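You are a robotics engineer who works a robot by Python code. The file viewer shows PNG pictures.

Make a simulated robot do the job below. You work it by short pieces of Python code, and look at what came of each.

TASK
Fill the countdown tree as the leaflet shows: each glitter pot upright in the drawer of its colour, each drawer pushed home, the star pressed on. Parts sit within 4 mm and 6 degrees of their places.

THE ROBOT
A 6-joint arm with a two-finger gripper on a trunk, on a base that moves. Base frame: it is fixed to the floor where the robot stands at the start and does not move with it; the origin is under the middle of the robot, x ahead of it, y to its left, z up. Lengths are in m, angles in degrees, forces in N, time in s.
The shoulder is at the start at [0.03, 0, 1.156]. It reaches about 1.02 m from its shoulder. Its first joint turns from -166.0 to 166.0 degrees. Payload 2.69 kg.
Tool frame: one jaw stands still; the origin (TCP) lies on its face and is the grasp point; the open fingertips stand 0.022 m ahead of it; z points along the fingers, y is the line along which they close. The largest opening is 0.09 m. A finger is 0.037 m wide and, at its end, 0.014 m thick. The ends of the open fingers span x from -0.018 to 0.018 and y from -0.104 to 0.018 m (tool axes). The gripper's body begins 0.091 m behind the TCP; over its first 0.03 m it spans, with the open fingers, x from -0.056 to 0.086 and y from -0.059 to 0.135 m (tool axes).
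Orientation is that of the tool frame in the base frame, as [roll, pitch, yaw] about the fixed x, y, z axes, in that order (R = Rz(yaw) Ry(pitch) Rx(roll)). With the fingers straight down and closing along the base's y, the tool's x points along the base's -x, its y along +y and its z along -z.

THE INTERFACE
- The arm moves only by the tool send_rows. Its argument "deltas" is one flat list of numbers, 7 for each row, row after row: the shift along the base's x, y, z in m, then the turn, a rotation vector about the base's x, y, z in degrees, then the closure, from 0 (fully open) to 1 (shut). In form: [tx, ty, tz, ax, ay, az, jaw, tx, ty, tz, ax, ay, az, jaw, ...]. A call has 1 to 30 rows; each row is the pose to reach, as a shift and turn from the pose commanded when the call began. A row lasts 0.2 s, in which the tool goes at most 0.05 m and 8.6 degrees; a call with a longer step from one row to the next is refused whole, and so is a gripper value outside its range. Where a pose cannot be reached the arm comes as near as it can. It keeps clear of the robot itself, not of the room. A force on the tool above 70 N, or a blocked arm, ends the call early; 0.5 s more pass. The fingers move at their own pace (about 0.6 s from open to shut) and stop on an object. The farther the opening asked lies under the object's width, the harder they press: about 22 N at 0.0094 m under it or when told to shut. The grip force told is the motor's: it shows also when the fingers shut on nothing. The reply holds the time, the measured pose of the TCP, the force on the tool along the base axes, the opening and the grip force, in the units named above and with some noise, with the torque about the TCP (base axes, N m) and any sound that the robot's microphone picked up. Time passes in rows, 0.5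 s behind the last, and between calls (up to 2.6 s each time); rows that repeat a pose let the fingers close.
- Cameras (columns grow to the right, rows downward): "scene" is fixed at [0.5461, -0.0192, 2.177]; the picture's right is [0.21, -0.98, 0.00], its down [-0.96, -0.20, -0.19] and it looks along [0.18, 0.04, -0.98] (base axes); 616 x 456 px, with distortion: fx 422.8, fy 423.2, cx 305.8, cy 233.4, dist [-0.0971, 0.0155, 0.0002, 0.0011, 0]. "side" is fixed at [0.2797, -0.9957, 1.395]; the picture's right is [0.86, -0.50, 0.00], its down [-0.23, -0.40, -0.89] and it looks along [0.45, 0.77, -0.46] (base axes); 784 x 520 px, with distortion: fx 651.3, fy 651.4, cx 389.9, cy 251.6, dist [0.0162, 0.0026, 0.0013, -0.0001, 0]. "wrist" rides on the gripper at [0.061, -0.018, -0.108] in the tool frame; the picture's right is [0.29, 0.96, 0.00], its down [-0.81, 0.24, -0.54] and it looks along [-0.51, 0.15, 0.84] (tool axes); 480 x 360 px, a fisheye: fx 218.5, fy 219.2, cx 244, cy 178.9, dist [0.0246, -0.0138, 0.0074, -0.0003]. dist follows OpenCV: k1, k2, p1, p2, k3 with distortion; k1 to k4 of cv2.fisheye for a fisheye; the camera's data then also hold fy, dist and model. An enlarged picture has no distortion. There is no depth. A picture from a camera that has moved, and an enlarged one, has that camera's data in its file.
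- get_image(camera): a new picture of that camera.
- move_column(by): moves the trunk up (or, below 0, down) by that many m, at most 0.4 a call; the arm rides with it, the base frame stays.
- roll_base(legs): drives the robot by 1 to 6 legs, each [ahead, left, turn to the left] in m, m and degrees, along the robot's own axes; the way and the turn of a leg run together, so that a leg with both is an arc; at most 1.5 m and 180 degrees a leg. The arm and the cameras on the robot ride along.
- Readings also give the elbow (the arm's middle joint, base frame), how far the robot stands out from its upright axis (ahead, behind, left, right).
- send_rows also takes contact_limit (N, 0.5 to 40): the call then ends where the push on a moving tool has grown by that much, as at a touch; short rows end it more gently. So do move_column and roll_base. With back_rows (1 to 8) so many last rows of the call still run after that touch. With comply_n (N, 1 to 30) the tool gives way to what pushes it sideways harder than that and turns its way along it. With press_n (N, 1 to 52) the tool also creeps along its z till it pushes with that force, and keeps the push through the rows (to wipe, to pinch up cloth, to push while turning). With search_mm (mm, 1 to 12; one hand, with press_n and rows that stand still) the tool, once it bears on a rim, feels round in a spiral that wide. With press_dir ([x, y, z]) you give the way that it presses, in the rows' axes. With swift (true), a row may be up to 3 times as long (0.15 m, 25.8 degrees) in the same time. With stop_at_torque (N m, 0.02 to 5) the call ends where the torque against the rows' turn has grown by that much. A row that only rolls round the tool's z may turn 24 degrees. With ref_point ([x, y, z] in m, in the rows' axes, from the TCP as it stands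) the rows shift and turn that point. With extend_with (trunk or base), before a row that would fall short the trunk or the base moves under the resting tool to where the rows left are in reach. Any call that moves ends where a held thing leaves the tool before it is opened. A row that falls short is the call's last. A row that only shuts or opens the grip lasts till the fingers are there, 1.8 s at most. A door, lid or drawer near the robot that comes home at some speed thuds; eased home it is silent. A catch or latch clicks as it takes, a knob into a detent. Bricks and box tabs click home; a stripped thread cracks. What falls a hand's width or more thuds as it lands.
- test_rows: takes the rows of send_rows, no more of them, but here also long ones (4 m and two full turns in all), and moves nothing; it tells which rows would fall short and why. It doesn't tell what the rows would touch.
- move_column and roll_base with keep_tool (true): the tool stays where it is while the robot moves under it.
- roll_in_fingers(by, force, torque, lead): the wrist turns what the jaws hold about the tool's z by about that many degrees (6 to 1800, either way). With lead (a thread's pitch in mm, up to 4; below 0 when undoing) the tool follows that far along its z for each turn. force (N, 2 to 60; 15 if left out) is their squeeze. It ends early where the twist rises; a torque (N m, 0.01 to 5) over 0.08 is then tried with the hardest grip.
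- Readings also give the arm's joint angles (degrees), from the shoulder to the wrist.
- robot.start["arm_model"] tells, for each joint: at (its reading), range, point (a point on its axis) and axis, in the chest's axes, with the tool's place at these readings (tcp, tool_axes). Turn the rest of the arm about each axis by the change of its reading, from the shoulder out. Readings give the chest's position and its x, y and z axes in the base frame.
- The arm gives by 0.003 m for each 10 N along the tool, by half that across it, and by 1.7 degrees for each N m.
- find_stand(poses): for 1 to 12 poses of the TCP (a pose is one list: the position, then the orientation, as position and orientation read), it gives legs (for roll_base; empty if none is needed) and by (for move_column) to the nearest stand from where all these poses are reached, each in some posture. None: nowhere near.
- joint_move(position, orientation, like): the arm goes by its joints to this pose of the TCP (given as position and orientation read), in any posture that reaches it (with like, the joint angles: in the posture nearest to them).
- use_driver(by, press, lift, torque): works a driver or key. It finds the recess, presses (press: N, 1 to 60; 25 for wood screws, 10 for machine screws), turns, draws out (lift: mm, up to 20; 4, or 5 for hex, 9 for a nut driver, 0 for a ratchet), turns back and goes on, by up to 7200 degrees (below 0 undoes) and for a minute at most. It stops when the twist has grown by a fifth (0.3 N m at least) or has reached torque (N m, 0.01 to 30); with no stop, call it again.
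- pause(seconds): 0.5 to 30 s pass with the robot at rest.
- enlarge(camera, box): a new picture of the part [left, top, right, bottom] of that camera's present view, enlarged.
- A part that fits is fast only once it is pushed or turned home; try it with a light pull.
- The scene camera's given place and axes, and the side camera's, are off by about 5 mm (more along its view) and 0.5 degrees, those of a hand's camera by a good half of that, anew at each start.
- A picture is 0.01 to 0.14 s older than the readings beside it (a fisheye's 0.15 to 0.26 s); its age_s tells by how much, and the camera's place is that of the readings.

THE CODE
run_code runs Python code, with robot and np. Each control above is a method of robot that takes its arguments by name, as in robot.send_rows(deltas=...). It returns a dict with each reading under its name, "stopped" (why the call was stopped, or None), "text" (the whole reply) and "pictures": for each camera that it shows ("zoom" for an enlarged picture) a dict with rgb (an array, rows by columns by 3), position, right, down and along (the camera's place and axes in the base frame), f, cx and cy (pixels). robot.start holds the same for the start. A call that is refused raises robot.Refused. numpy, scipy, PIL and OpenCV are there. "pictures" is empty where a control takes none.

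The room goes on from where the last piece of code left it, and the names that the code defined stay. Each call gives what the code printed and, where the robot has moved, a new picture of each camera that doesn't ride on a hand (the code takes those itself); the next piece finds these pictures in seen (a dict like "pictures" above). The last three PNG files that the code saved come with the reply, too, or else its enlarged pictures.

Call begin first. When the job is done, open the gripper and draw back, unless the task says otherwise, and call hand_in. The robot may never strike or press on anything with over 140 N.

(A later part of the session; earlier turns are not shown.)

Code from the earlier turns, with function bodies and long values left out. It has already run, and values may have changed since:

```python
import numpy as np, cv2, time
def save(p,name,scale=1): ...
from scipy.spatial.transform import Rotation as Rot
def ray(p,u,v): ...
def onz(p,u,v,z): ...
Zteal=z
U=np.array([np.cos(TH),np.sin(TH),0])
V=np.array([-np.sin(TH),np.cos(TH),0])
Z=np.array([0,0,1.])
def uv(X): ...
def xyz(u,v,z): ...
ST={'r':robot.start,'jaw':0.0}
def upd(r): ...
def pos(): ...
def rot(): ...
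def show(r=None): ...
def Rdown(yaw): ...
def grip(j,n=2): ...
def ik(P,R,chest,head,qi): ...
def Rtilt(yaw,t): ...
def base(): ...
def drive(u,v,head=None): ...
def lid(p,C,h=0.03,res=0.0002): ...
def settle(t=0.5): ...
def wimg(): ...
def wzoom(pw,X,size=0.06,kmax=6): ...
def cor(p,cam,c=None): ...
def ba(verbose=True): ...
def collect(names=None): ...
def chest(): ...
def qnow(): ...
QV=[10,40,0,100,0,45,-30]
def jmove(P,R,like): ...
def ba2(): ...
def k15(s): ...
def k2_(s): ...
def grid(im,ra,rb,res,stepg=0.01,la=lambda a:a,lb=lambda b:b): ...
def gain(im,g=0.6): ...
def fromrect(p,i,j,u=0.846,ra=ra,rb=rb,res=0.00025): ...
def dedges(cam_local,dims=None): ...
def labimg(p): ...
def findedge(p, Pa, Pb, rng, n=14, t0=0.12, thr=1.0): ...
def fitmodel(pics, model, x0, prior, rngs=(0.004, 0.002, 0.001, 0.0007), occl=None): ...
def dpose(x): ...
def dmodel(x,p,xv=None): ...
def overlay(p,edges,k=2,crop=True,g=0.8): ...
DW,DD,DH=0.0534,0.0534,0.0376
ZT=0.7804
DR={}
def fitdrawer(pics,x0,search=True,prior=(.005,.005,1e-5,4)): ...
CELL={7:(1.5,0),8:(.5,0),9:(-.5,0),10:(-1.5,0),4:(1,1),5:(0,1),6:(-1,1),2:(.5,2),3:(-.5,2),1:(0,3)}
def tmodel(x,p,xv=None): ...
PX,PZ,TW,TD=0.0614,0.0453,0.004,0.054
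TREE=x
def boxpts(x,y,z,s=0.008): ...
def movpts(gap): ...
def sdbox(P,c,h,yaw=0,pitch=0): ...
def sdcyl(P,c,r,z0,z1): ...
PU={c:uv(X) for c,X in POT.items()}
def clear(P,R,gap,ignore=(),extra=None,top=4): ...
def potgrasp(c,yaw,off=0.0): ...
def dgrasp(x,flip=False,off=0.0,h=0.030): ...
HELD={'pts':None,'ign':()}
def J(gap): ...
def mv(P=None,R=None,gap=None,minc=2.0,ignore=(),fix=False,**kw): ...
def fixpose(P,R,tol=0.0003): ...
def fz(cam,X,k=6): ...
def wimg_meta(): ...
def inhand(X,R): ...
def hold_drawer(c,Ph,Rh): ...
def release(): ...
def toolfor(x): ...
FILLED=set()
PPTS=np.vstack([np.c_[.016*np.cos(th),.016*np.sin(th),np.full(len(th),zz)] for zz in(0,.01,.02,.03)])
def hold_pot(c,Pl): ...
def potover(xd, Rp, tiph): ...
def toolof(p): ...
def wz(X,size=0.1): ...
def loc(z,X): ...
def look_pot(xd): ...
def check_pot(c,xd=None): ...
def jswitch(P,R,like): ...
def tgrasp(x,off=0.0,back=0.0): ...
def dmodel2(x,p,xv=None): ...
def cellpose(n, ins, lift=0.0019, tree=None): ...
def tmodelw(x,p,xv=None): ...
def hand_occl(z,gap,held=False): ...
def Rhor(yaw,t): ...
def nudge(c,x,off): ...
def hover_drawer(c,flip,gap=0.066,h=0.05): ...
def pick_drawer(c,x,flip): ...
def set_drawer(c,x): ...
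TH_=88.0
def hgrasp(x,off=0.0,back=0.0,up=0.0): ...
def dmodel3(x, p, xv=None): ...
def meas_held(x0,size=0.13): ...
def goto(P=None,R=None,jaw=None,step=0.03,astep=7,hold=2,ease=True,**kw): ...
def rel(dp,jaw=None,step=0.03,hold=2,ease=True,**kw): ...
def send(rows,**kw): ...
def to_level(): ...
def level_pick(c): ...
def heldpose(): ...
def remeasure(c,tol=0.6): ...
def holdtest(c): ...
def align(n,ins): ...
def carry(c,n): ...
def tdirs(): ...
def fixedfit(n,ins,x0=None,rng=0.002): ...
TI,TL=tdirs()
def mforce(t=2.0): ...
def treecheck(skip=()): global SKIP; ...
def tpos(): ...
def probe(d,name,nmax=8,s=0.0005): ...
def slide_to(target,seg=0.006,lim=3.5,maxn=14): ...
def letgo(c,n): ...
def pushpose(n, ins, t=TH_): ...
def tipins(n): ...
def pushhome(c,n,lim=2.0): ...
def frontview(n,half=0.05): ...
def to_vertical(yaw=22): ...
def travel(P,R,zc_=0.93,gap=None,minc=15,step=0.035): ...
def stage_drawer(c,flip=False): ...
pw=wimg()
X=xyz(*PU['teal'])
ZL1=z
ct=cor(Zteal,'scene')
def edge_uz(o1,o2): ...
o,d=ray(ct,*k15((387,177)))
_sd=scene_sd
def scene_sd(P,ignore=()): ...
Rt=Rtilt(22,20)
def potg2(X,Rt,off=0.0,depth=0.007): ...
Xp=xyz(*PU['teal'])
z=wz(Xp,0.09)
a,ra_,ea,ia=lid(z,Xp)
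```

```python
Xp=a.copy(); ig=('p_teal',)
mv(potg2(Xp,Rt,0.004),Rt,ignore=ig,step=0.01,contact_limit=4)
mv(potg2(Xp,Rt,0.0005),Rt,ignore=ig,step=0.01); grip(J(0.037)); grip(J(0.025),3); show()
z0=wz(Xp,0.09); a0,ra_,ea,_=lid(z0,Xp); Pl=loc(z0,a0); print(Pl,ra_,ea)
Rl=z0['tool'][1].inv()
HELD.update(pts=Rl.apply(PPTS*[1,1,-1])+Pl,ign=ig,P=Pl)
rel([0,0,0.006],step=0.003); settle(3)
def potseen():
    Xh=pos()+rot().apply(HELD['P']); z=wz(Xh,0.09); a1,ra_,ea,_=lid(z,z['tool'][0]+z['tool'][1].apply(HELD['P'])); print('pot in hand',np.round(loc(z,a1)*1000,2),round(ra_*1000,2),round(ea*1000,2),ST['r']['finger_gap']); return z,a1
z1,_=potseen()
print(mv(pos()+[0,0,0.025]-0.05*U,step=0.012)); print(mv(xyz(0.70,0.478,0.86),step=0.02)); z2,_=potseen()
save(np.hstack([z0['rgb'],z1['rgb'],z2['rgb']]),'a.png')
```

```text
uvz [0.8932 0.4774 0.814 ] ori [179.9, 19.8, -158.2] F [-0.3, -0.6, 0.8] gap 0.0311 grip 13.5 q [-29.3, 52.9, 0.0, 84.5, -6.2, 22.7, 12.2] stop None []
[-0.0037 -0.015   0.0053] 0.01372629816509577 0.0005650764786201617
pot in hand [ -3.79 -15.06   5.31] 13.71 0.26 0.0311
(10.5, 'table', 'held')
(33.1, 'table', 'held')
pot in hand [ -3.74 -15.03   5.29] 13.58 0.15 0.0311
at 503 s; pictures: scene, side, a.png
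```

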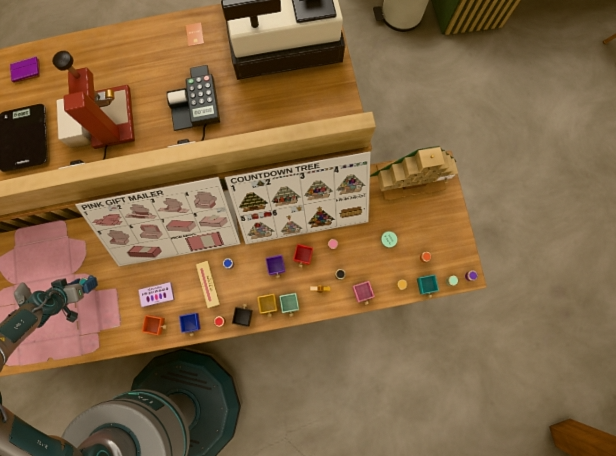

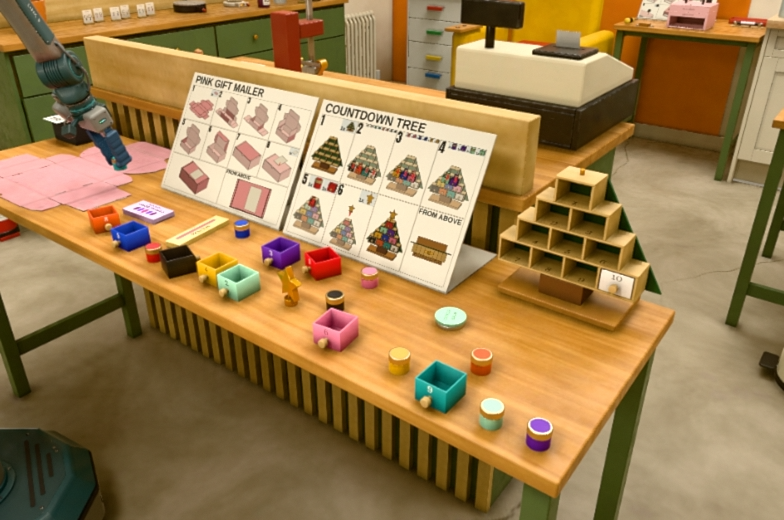

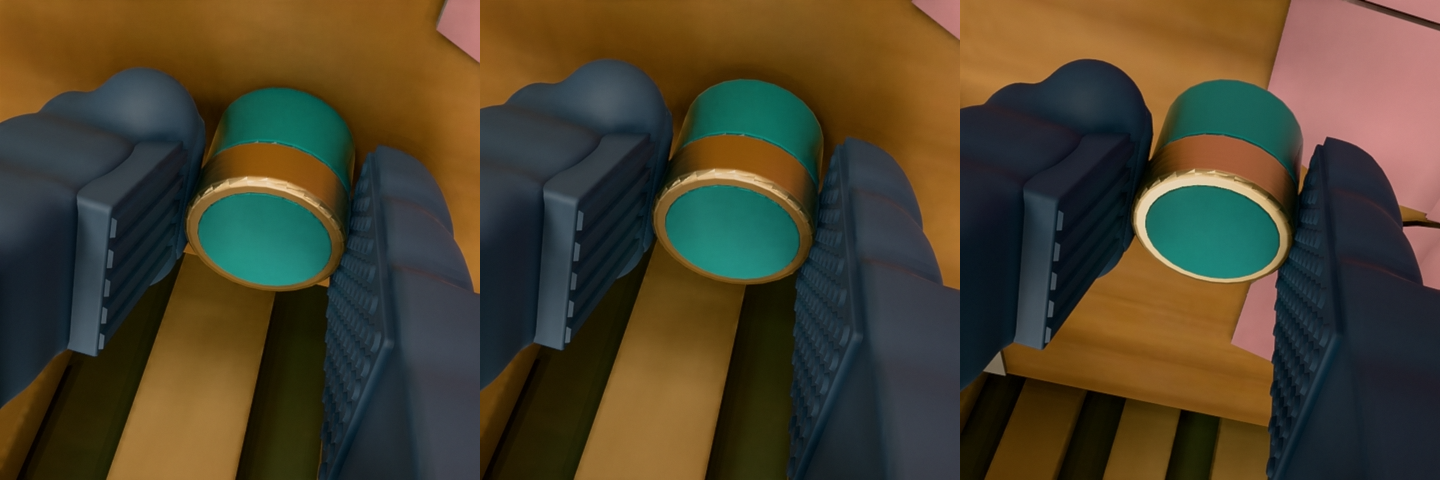

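```python
Xn=xyz(0.635,-0.04,0.8105); Pn=Xn-Rt.apply(HELD['P']); print(clear(Pn,Rt,0.044,ig),np.round(ik(Pn,Rt,chest(),base()[2],qnow())[0]))
print(mv(xyz(0.66,0.46,0.885),step=0.02)); print(mv(np.r_[Pn[:2],0.885],step=0.025,minc=15)); show(); potseen()
print(mv(Pn+[0,0,0.007],step=0.012))
r=rel([0,0,-0.011],step=0.001,ease=False,contact_limit=2.0); print((pos()-Pn)*1000,r['stopped'])
grip(J(0.044)); release(); PU['teal']=uv(Xn); rel(Rt.apply([0,0.003,0]),step=0.003); rel([0,0,0.06],step=0.015)
print(mv(xyz(0.60,0.30,1.0),Rdown(22)))
drive(0.12,-0.27,0.0); show()
ps=fz('scene',Xn); pd=fz('side',Xn); a,ra_,ea,ia=lid(ps,Xn); print(uv(a),ra_,ea); PU['teal']=uv(a); save(ia,'a.png')
```

```text
[(7.3, 'table', 'fixed'), (26.8, 'p_blue', 'fixed'), (34.5, 'd_purple', 'moving'), (36.5, 'd_yellow', 'moving')] [ 27.  47.   0.  99.  37.  26. -82.]
(52.0, 'table', 'held')
(48.9, 'p_blue', 'held')
uvz [ 0.6315 -0.023   0.8848] ori [179.9, 19.8, -158.2] F [-0.2, -0.5, -0.1] gap 0.0311 grip 13.7 q [26.8, 38.7, 0.0, 100.3, 30.1, 31.0, -73.8] stop None []
pot in hand [ -3.73 -15.04   5.29] 13.56 0.17 0.0311
(7.0, 'table', 'held')
[ 0.2135 -0.8332  0.6024] stopped in row 8: the force on the tool changed by as much as was asked; the commanded pose now lies on the row's line, as far along as the tool got
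(45.5, 'p_teal', 'fixed')
base [ 0.1248 -0.2671  0.    ] 0.2 None
uvz [ 0.5724 -0.3756  1.0008] ori [-180.0, 0.3, -157.3] F [0.8, 0.1, -0.1] gap 0.0441 grip 0.1 q [-8.5, 12.2, 0.0, 120.4, 0.2, 47.0, -14.0] stop None []
[ 0.6353 -0.0408  0.8105] 0.013403514152274901 9.276257312000042e-05
at 529 s; pictures: scene, side, a.png
```

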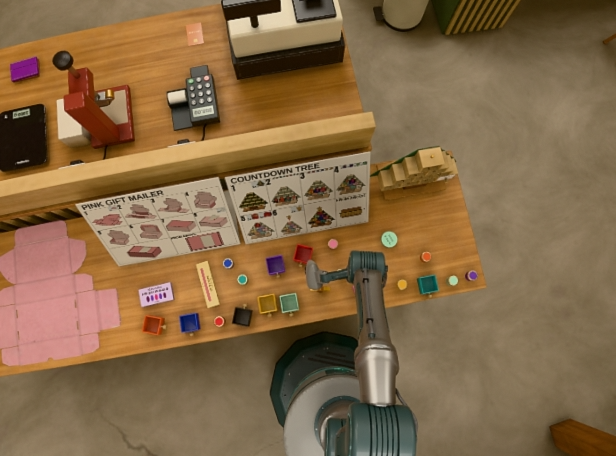

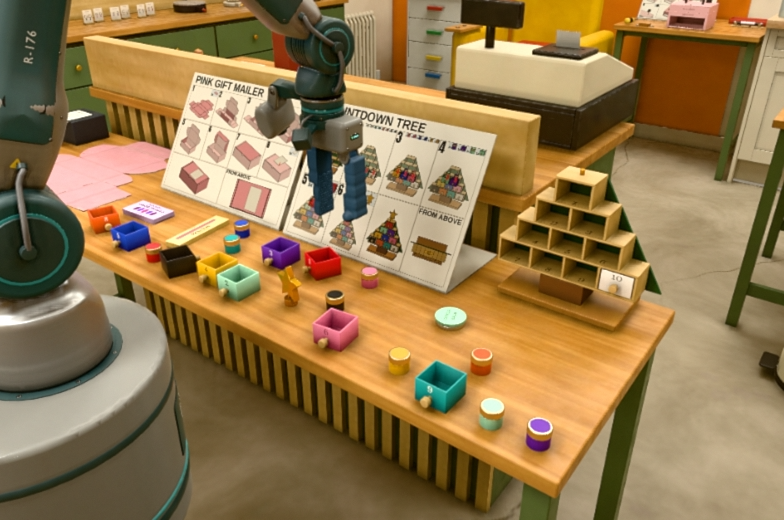

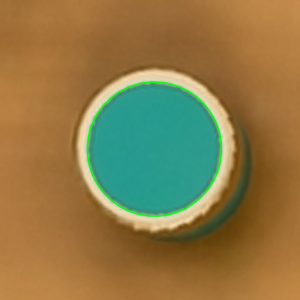

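```python
TOPZ=0.006
def bestyaw(c,cands=(22,0,45,67,90,112,-23,-45)):
    sc=[(min(clear(*potgrasp(c,y,0.004),0.044,('p_'+c,'table'),top=1)[0][0],20)-abs(y-22)*0.02,y) for y in cands]; s,y=max(sc); print('yaw',y,clear(*potgrasp(c,y,0.004),0.044,('p_'+c,'table'),top=2)); return y
def pick_pot(c,yaw=None):
    yaw=bestyaw(c) if yaw is None else yaw; ig=('p_'+c,)
    Pg,Rg=potgrasp(c,yaw,0.004); travel(Pg,Rg,0.91,gap=0.044); mv(Pg+[0,0,0.03],Rg,step=0.02,minc=5)
    X=xyz(*PU[c]); z=wz(X,0.09); a,ra_,ea,ia=lid(z,X); print('seen',(uv(a)-PU[c])*1000,ra_,ea)
    if np.abs(a-X).max()>0.004 or abs(ra_-0.0135)>0.0006: save(ia,'a.png'); raise Exception('check lid')
    a=(a+X)/2
    mv(a+Rg.apply([0,0.020,-TOPZ]),Rg,ignore=ig,step=0.01,contact_limit=4)
    mv(a+Rg.apply([0,0.0165,-TOPZ]),Rg,ignore=ig,step=0.01); grip(J(0.037)); grip(J(0.027),3)
    if not 0.0300<ST['r']['finger_gap']<0.0325: show(); raise Exception('bad grip')
    z0=wz(X,0.09); a0,ra_,ea,_=lid(z0,X); Pl=loc(z0,a0); print('gripped',np.round(Pl*1000,2),round(ra_*1000,2),ST['r']['finger_gap'],ST['r']['grasp_force'])
    hold_pot(c,Pl); rel([0,0,0.006],step=0.003); settle(2); z1,a1=potseen()
    if np.abs(loc(z1,a1)-Pl).max()>0.001: save(z1,'a.png'); raise Exception('pot moved')
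def drop_pot(c):
    xd=DR[c]; Rp=Rdown(22+xd[3]); bias=Rp.apply([0,0.001,0])
    travel(potover(xd,Rp,0.03),Rp,0.905,step=0.025,minc=12)
    mv(potover(xd,Rp,0.021)+bias,Rp,step=0.012); z,x,a2=look_pot(xd)
    d=xyz(x[0],x[1],0)+bias-a2; d[2]=0
    if np.abs(d).max()>0.004: save(overlay(z,dmodel(x,z),crop=False),'a.png'); raise Exception('check')
    rel(d+[0,0,-0.015],step=0.005)
    r=rel([0,0,-0.011],step=0.001,ease=False,contact_limit=2.0); tip=pos()[2]-0.022-ZT-DH; print('tip above rim',round(tip*1000,1),bool(r['stopped']))
    if abs(tip)>0.003: raise Exception('odd height')
    z,x,a2=look_pot(xd); d=xyz(x[0],x[1],0)+bias-a2; d[2]=0
    if np.abs(d).max()>0.0012: rel([0,0,0.002],step=0.002); rel(d,step=0.002); rel([0,0,-0.005],step=0.001,ease=False,contact_limit=2.0); look_pot(xd)
    grip(J(0.036),3); release(); del PU[c]; FILLED.add(c)
    rel([0,0,0.035],step=0.01); rel(Rp.apply([0,0.012,0]),jaw=J(0.066))
    z,x,off=check_pot(c); save(overlay(z,dmodel(x,z),crop=False),'a.png',0.6)
    xs,q,info=fitdrawer([fz('side',xyz(*xd[:3])+[0,0,0.02])],xd); DR[c]=xs; print('drawer',xs,round(q,2))
    return x,off
c='teal'; pick_pot(c); x,off=drop_pot(c)
```

```text
yaw 22 [(27.5, 'p_blue', 'fixed'), (38.3, 'd_purple', 'moving')]
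seen [ 0.3497 -0.2309  0.    ] 0.013605640246998727 1.6896807901424893e-05
gripped [ -0.64 -15.05   5.07] 13.38 0.0312 9.1
pot in hand [ -0.61 -15.01   5.07] 13.39 0.1 0.0312
drawer [ 0.5153 -0.6351  0.7785  0.1745] 0.81 pot [-0.0007 -0.015   0.0051] 0.013338170730770618 off [-0.0009  0.0022]
tip above rim 0.5 True
drawer [ 0.5152 -0.6353  0.7805  0.2258] 0.64 pot [-0.0007 -0.0151  0.0051] 0.013332712063783067 off [-0.0004  0.0004]
drawer [ 0.5149 -0.6365  0.7792  0.4852] 0.85 pot off (depth,left) [ 0.7079 -1.1388] r 0.013556757230739425 5.1590769828743245e-05
drawer [ 0.5148 -0.6359  0.7804  0.1207] 1.0
at 564 s; pictures: scene, side, a.png
```

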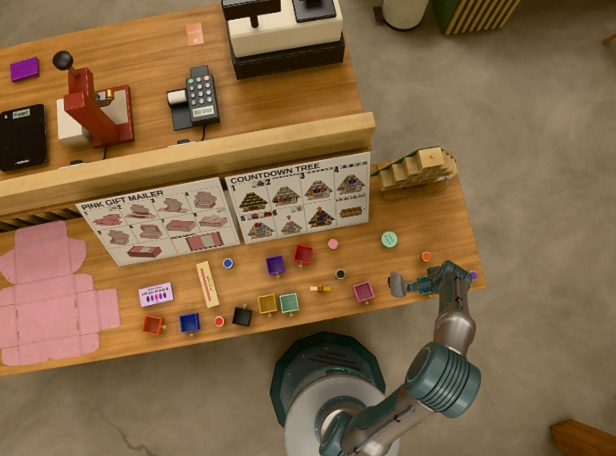

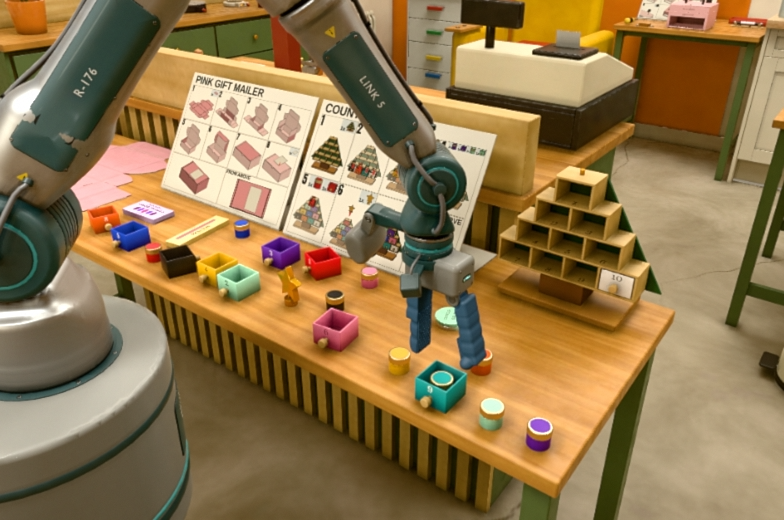

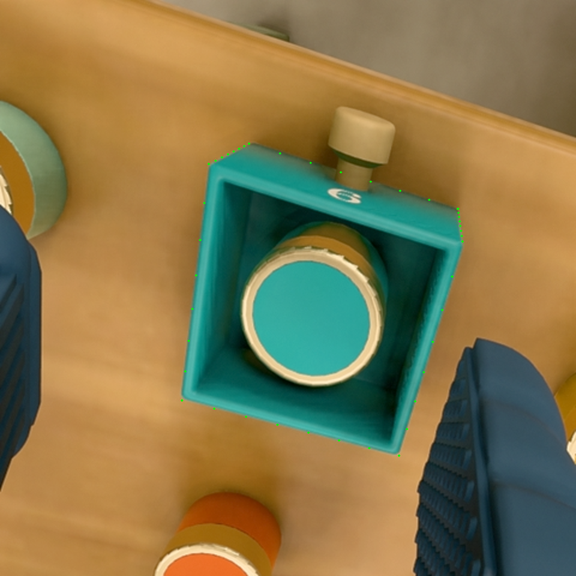

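```python
def hgrasp(x,off=0.0,back=0.0,up=0.0):
    X,R=dpose(x[:4]); Rt=Rhor(22+x[3],TH_)
    return X+R.apply([-DD/2+0.0032-back,-DW/2-off,0.028+up]),Rt
def carry(c,n):
    Pp,Rp=toolfor(cellpose(n,-0.030)); zc_=max(Pp[2],0.885)
    mv(np.r_[pos()[:2],0.885],step=0.012); remeasure(c)
    print(mv(np.r_[Pp[:2],zc_],Rp,step=0.018,minc=8))
    if zc_>Pp[2]+0.001: mv(Pp,Rp,step=0.01)
    Pp,Rp=toolfor(cellpose(n,-0.007)); print(mv(Pp,Rp,step=0.008)); return remeasure(c)
def aim(n,ins=-0.007):
    for k in range(3):
        xs,im=fixedfit(n,ins); e=xs-cellpose(n,ins); E=xyz(*e[:3]); el=E@TL+0.5*np.radians(e[3])*DD/2; ez=e[2]+0.0002
        if abs(el)<0.0005 and abs(ez)<0.0005: break
        if abs(el)>0.004 or abs(ez)>0.004: break
        rel(-el*TL-ez*Z,step=0.002)
    save(im,'b.png'); return E@TI+ins,el,ez
n=9; to_level(); level_pick(c); holdtest(c); z=carry(c,n); print(aim(n)); FB=mforce(3.0); print(FB,tpos())
save(wz(dpose(cellpose(n,0.0))[0]+[0,0,0.03],0.12),'a.png',1.5)
```

```text
(48.5, 'd_teal', 'fixed')
(101.7, 'd_teal', 'fixed')
(105.1, 'd_teal', 'moving')
seen [-0.0009 -0.0004 -0.0014 -0.2967] 0.96 96
held [ 0.5147 -0.6339  0.7834  0.1447 -0.2975 -0.3978] 0.98 58 gap 0.0531 in hand [-25.37 -26.1   25.28] [-0.4  -0.15 -0.06]
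held [ 0.5148 -0.6348  0.7834  0.2666 -0.3005 -0.3309] 0.98 61 gap 0.0531 in hand [-25.41 -26.04  25.34] [-0.47 -0.15  0.04]
held [ 0.5154 -0.6348  0.8561  0.4465 -0.3268 -0.3101] 1.0 58 gap 0.0531 in hand [-25.37 -26.03  25.32] [-0.37 -0.17  0.33]
(19.5, 'p_purple', 'handle')
(7.0, 'tree0', 'held')
held [ 0.8101 -0.694   0.839   0.4062  3.7358  0.1858] 0.97 63 gap 0.0531 in hand [-27.53 -25.88  25.92] [-0.27  3.53 -0.2 ]
Traceback (most recent call last):
  File "code58", line 18, in <module>
    n=9; to_level(); level_pick(c); holdtest(c); z=carry(c,n); print(aim(n)); FB=mforce(3.0); print(FB,tpos())
                                                   ~~~~~^^^^^
  File "code58", line 10, in carry
    Pp,Rp=toolfor(cellpose(n,-0.007)); print(mv(Pp,Rp,step=0.008)); return remeasure(c)
                                                                           ~~~~~~~~~^^^
  File "code43", line 6, in remeasure
    if d>tol or np.abs(Ph-P0).max()>0.001: save(overlay(z1,dmodel3(x1,z1),crop=False),'a.png'); raise Exception('drawer moved in hand %s %s'%(d,Ph-P0))
                                                                                                ^^^^^^^^^^^^^^^^^^^^^^^^^^^^^^^^^^^^^^^^^^^^^^^^^^^^^^^
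Exception: drawer moved in hand 3.7331051975060494 [-0.0022  0.0002  0.0006]
at 602 s; pictures: scene, side, a.png
```

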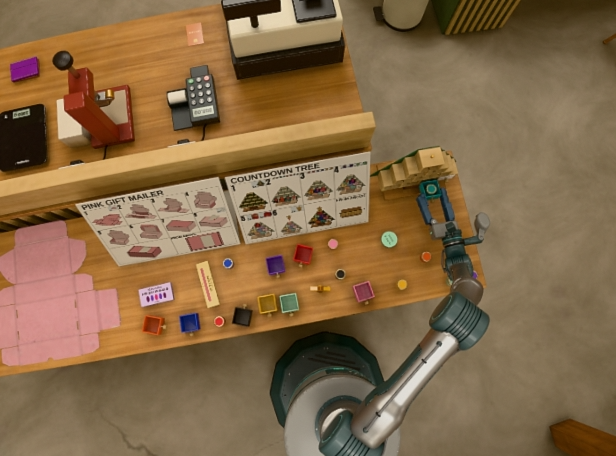

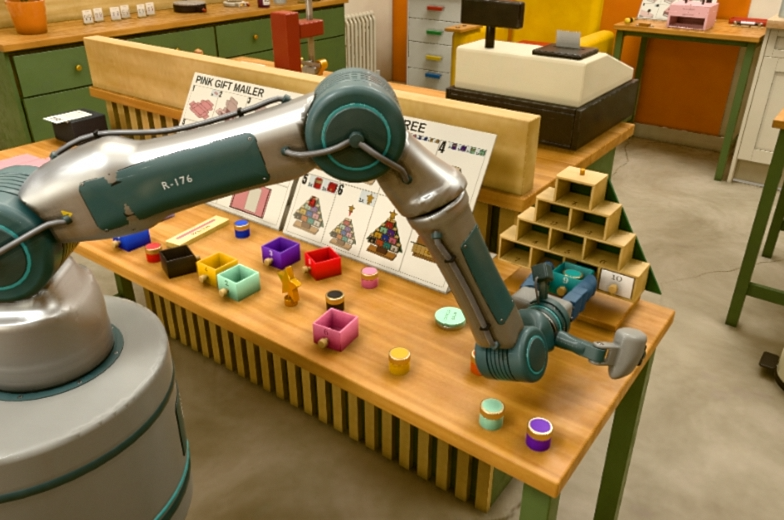

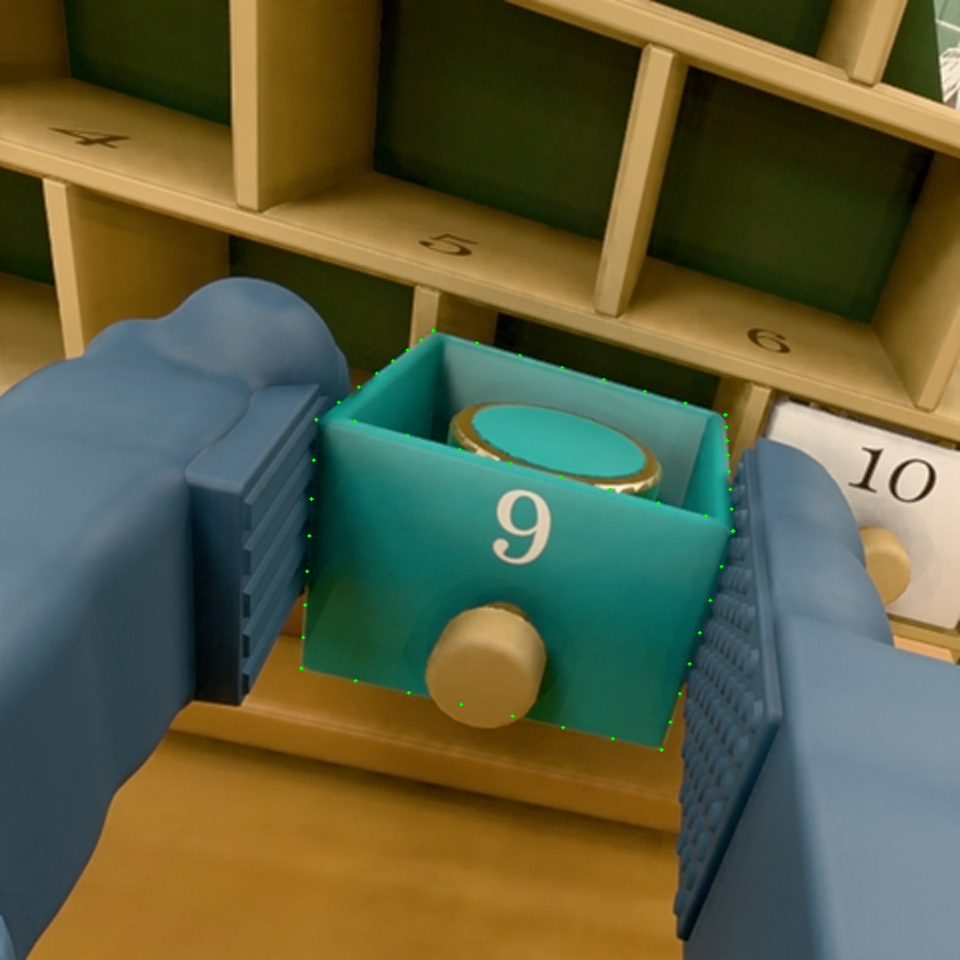

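```python
z1,x1,Ph,Rh=meas_held(np.array([0.8101,-0.694,0.839,0.4062,3.7358,0.1858])); hold_drawer(c,Ph,Rh)
def fixedfit6(x0):
    Xd=dpose(x0)[0]; ps=fz('scene',Xd+[0,0,0.02]); pd=fz('side',Xd+[0,0,0.02])
    def occl(p,X): return (X-dpose(TREE[:4])[0])@TI>-0.001
    xs,q,info=fitmodel([ps,pd],dmodel3,x0,[.002,.002,.002,0.3,0.3,0.1],rngs=(0.002,0.001,0.0007),occl=occl)
    X,R=dpose(xs); P_,R_=dpose(TREE[:4]); iy,iz=CELL[n]; rb_=R_.inv().apply(X+R.apply([DD/2,0,0])-P_)-[0,iy*PX,iz*PZ]
    print('fixed cams',xs,round(q,2),'rear bottom edge (in,left,up)',np.round(rb_*1000,2))
    return xs,rb_,np.hstack([overlay(p,dmodel3(xs,p),crop=600) for p in(ps,pd)])
xs,rb_,im=fixedfit6(x1); save(im,'a.png')
settle(0.5); z1,x1,Ph,Rh=meas_held(x1); print(ST['r']['clock'])
```

```text
held [ 0.8101 -0.694   0.839   0.3981  3.7352  0.1981] 0.97 62 gap 0.0531 in hand [-27.52 -25.88  25.93] [-0.26  3.53 -0.2 ]
fixed cams [ 0.8113 -0.6947  0.8392  0.7489  3.7338  0.2595] 0.82 rear bottom edge (in,left,up) [-6.67  1.93 -2.07]
held [ 0.8101 -0.6943  0.839   0.3929  3.7353  0.186 ] 0.98 62 gap 0.0531 in hand [-27.52 -25.85  25.95] [-0.27  3.52 -0.2 ]
602.3
at 602 s; pictures: scene, side, a.png
```

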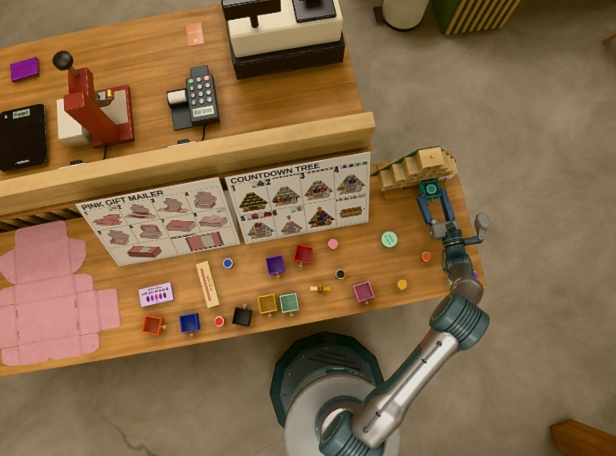

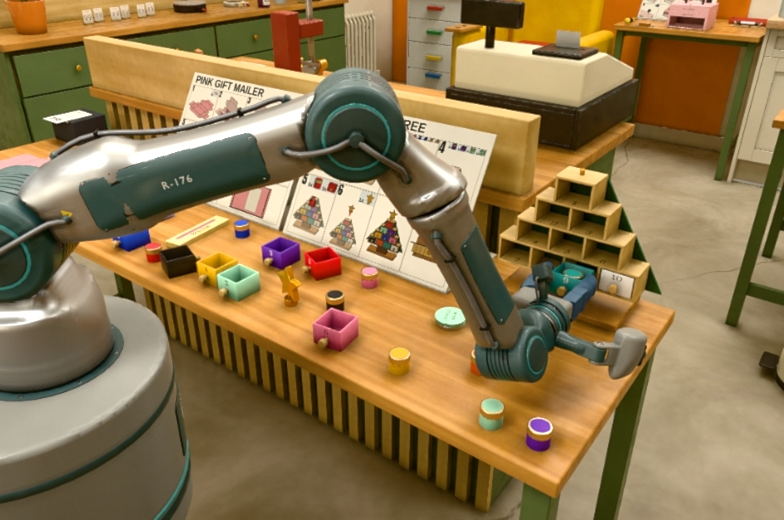

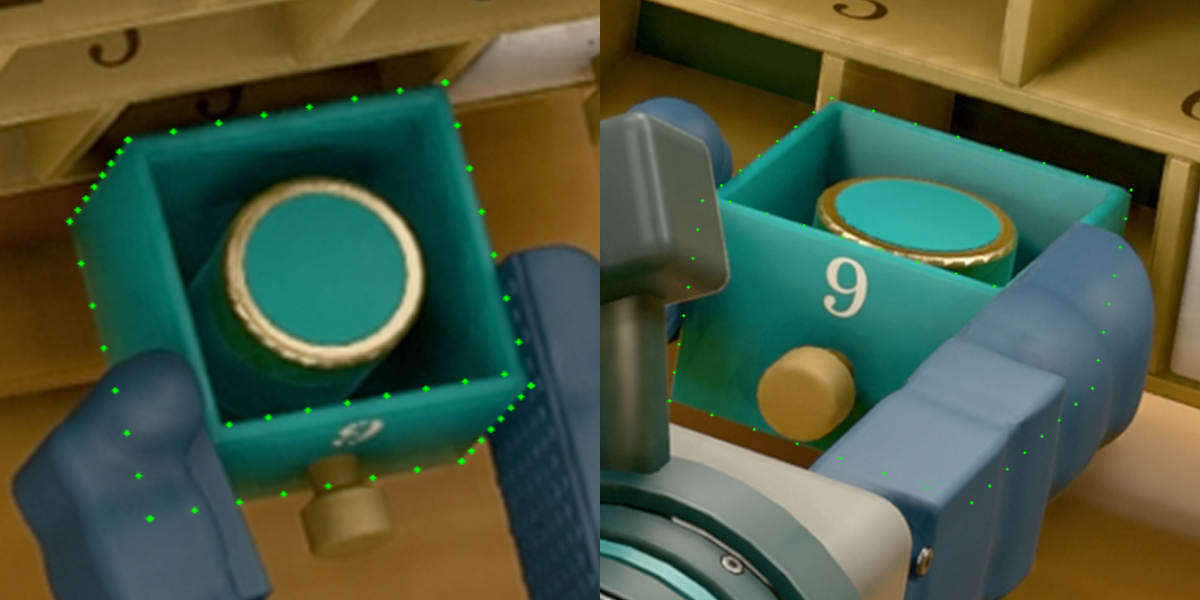

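```python
def rearpt(): return pos()+rot().apply(HELD['P']+HELD['R'].apply([DD/2,0,0]))
def pitch_about(Xr,deg,shift=np.zeros(3)):
    dR=Rot.from_rotvec(-TL*deg,degrees=True)   # positive: rear end goes up relative to the hand
    return mv(Xr+dR.apply(pos()-Xr)+shift,dR*rot(),step=0.003,astep=1,minc=1.5,ignore=('tree0','tree1','tree2','tree3'))
print(pitch_about(rearpt(),2.2,-rb_[1]*TL+(0.0015-rb_[2])*Z))
def aim6(n):
    for k in range(4):
        xs,rb_,im=fixedfit6(heldpose()); el=rb_[1]; ez=rb_[2]-0.0016
        if abs(el)<0.0005 and abs(ez)<0.0005: break
        if abs(el)>0.004 or abs(ez)>0.004: raise Exception('far off')
        rel(-el*TL-ez*Z,step=0.002)
    save(im,'b.png'); return xs,rb_
xs,rb_=aim6(n); remeasure(c); FB=mforce(2.0); print(FB,tpos())
slide_to(0.014)
z1,x1,Ph,Rh=meas_held(heldpose()); save(overlay(z1,dmodel3(x1,z1),crop=False),'a.png',0.7)
```

```text
(4.6, 'p_mint', 'wristball')
fixed cams [ 0.8107 -0.6976  0.8411  1.2097  1.9412  0.7302] 0.88 rear bottom edge (in,left,up) [-7.22 -0.79  0.69]
fixed cams [ 0.8105 -0.6978  0.8423  1.1146  1.9484  0.6892] 0.87 rear bottom edge (in,left,up) [-7.41 -0.98  1.81]
fixed cams [ 0.8108 -0.6958  0.8426  0.8067  1.9539  0.5449] 0.91 rear bottom edge (in,left,up) [-7.17  0.81  2.1 ]
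fixed cams [ 0.8102 -0.6969  0.8416  1.1776  1.9198  0.726 ] 0.87 rear bottom edge (in,left,up) [-7.71 -0.05  1.2 ]
held [ 0.809  -0.6968  0.8412  0.2831  2.0749  0.2914] 1.0 62 gap 0.0531 in hand [-27.51 -25.89  25.96] [-0.25  3.53 -0.2 ]
[ 0.12  0.15 -0.4 ] [-7.31 -2.48  1.52 -0.27  1.95  0.32]
[-2.18 -1.57  2.92 -0.27  1.94  0.32] [-0.1  -0.08 -0.21] 0.0531 
[ 5.61 -0.38  3.41 -0.27  1.89  0.24] [-0.2  -0.03  0.07] 0.0531 
[ 9.46 -0.65  2.22 -0.27  1.94  0.32] [-0.16 -0.04 -0.06] 0.0531 
[14.52 -1.6   3.07 -0.36  1.72  0.43] [-0.44  0.06  2.18] 0.0531 
held [ 0.834  -0.6963  0.8411  0.1726  1.5301 -0.1286] 0.9 60 gap 0.0531 in hand [-27.27 -25.78  25.83] [-0.75  3.15 -0.43]
at 619 s; pictures: scene, side, b.png, a.png
```

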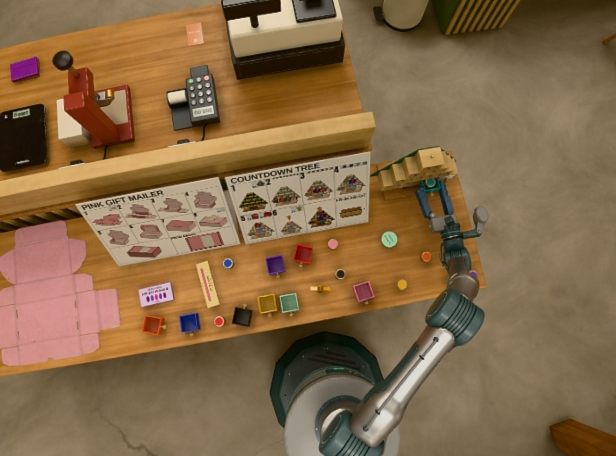

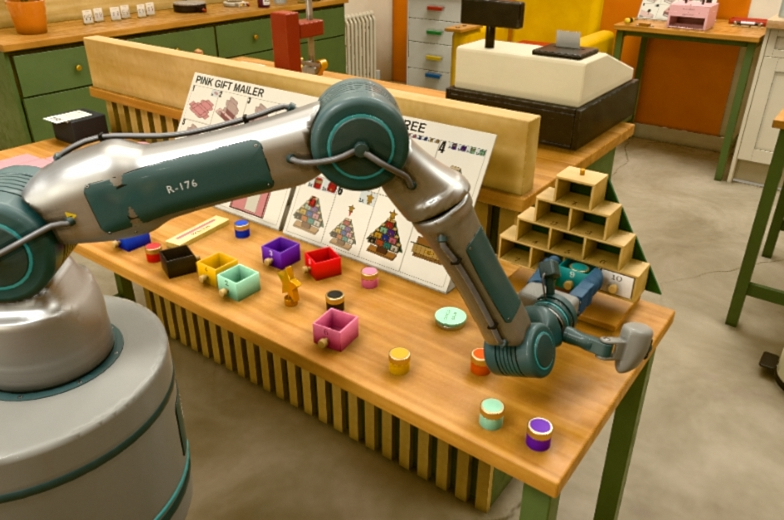

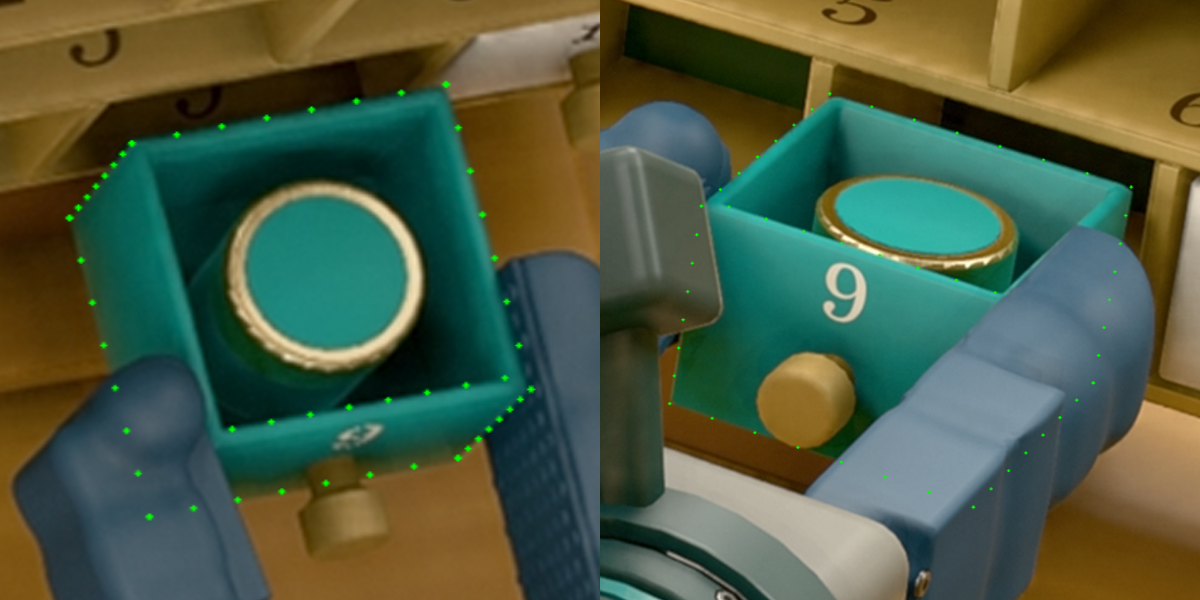

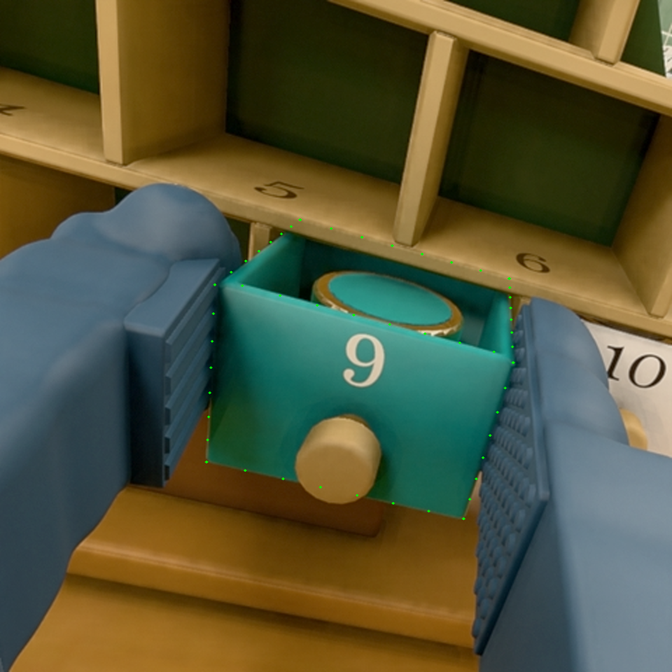

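```python
def maxins():
    tip=max((rot().apply([sx*0.017,0.004,0.022])+pos())@TI for sx in(-1,1)); return rearpt()@TI-tip
print(pitch_about(rearpt(),1.2)); print(mforce(1.0)-FB,maxins())
slide_to(maxins()-0.003)
def finish(c,n):
    xs,im=letgo(c,n); ins=(dpose(xs)[0]-dpose(TREE[:4])[0])@TI+DD/2; print('ins',round(ins*1000,1))
    # where the pot sits, seen over the front wall
    z=wz(dpose(xs)[0]+[0,0,0.03],0.09); save(np.hstack([im,cv2.resize(z['rgb'],(600,600))]),'a.png',0.8)
    mv(*pushpose(n,ins-0.009),gap=0.004,step=0.012)
    pushhome(c,n)
    mv(pos()-0.02*TI+[0,0,0.02],gap=0.066)
    X,R=dpose(cellpose(n,DD,0.001)); save(fz('side',X+[0,0,0.02],5),'b.png'); _=treecheck()
finish(c,n)
```

```text
(6.1, 'd_white', 'held')
[-0.58 -0.22 -0.44] 0.03073369584293817
[21.92 -0.78  1.5  -0.28  0.73  0.17] [-0.26  0.3  -0.64] 0.0531 
[25.16 -0.96  2.52 -0.27  0.55  0.25] [0.17 0.01 0.39] 0.0531 
[30.12 -2.52  1.3  -0.18  0.73  0.16] [ 0.13 -0.19 -0.64] 0.0531 
fixed cams: drawer vs plan [-0.9174  0.1536 -0.875  -0.3479] 0.55
ins 29.2
first push to 50.6 [-0.5  -0.11  0.52] None
second push to 53.5 [-0.17 -0.5   0.51] stopped in row 15: the force on the tool changed by as much as was asked; the commanded pose now lies on the row's line, as far along as the tool got
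tree moved by [ 0.086  -0.0522 -0.107  -0.0281] 0.57
at 648 s; pictures: scene, side, a.png, b.png
```

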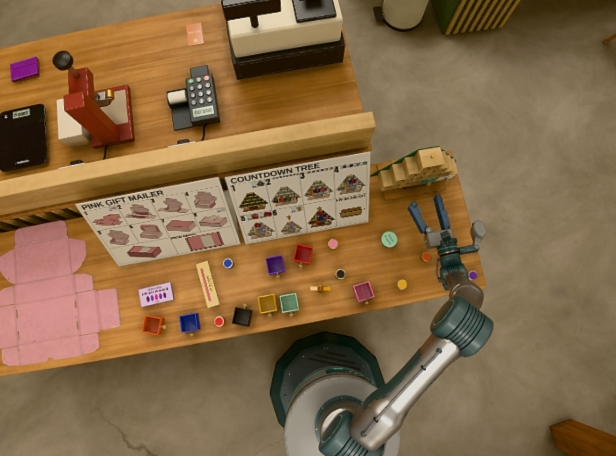

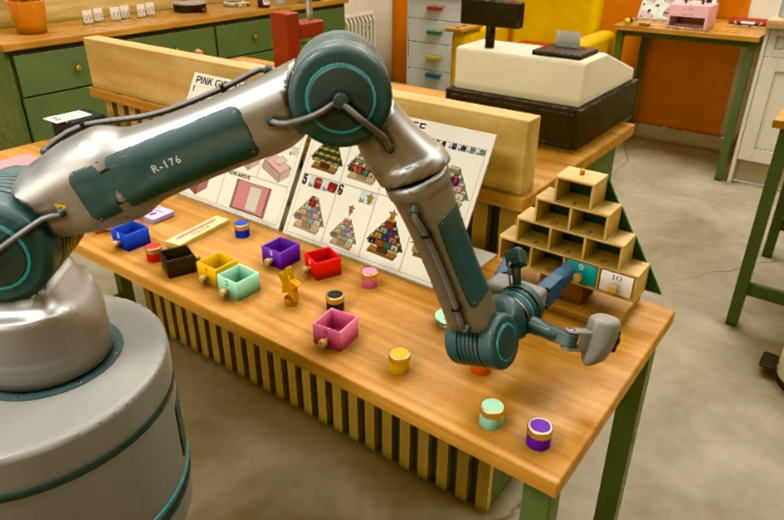

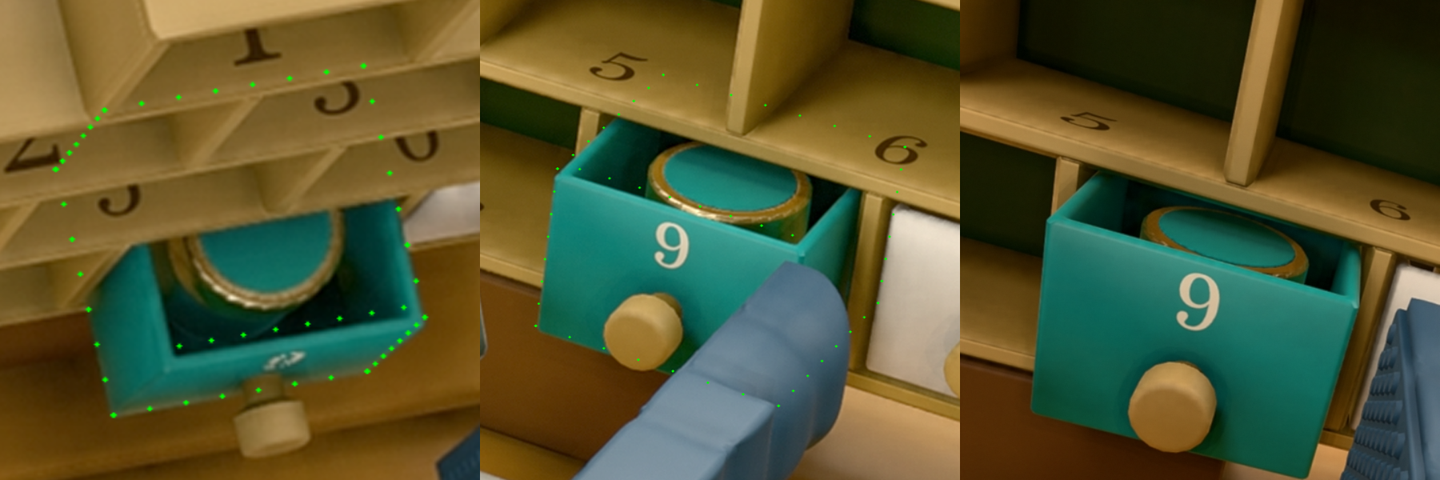

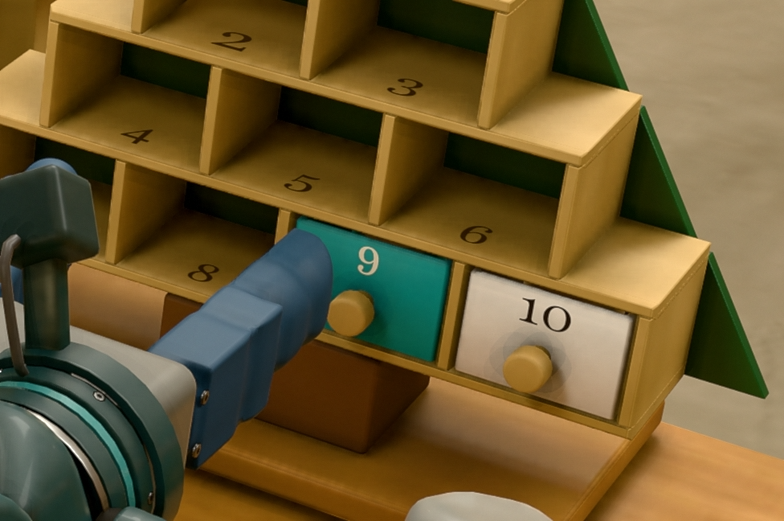

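```python
to_vertical(); c='orange'
for f in(False,True): print(clear(*dgrasp(DR[c],f,0.004),0.066,('d_'+c,)))
stage_drawer(c); pick_pot(c); x,off=drop_pot(c)
```

```text
(44.2, 'p_mint', 'wristball')
(86.6, 'p_purple', 'handle')
(116.2, 'p_yellow', 'moving')
[(8.0, 'table', 'fixed'), (8.8, 'nails', 'moving'), (25.3, 'k_orange', 'fixed'), (61.2, 'd_blue', 'moving')]
[(8.0, 'table', 'fixed'), (9.8, 'nails', 'fixed'), (25.3, 'k_orange', 'fixed'), (66.2, 'd_blue', 'fixed')]
(57.8, 'star', 'fixed')
hover (20.8, 'd_orange', 'fixed') seen [ 0.5398  0.2699  0.7801 70.9837] [ 0.0011 -0.0008 -0.0003  0.0416] 0.99 82
grip 0.0542 17.8 in hand [  2.2891 -25.7471  31.7787] [-179.8675   -0.5378  179.938 ] 0.95
(31.9, 'star', 'held')
(7.0, 'table', 'held')
set down at [ 0.4149  0.5869 -1.2394]
staged [ 0.5159 -0.634   0.7804  0.8627] 1.0
yaw 22 [(41.8, 'd_orange', 'moving'), (60.7, 'p_mint', 'moving')]
seen [0.4124 0.0315 0.    ] 0.013440097549892383 5.9100189195064285e-05
gripped [  0.35 -15.15   5.3 ] 13.4 0.0311 9.5
pot in hand [  0.36 -15.15   5.3 ] 13.39 0.09 0.0311
drawer [ 0.5174 -0.6335  0.7804  0.7709] 0.71 pot [ 0.0004 -0.0152  0.0053] 0.013393021219247899 off [ 0.0007 -0.0009]
tip above rim -0.1 True
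drawer [ 0.516  -0.6332  0.7758  1.0681] 0.75 pot [ 0.0004 -0.0152  0.0053] 0.013381807197398619 off [-0.0004 -0.0002]
drawer [ 0.5158 -0.6329  0.7769  0.876 ] 0.71 pot [ 0.0004 -0.0152  0.0053] 0.013373829974340317 off [0.0007 0.0022]
drawer [ 0.515  -0.6346  0.7799  1.0463] 0.89 pot off (depth,left) [1.7396 0.719 ] r 0.013535640216246817 5.0073441897288265e-05
drawer [ 0.5152 -0.6341  0.7804  0.8549] 1.0
at 732 s; pictures: scene, side, a.png
```

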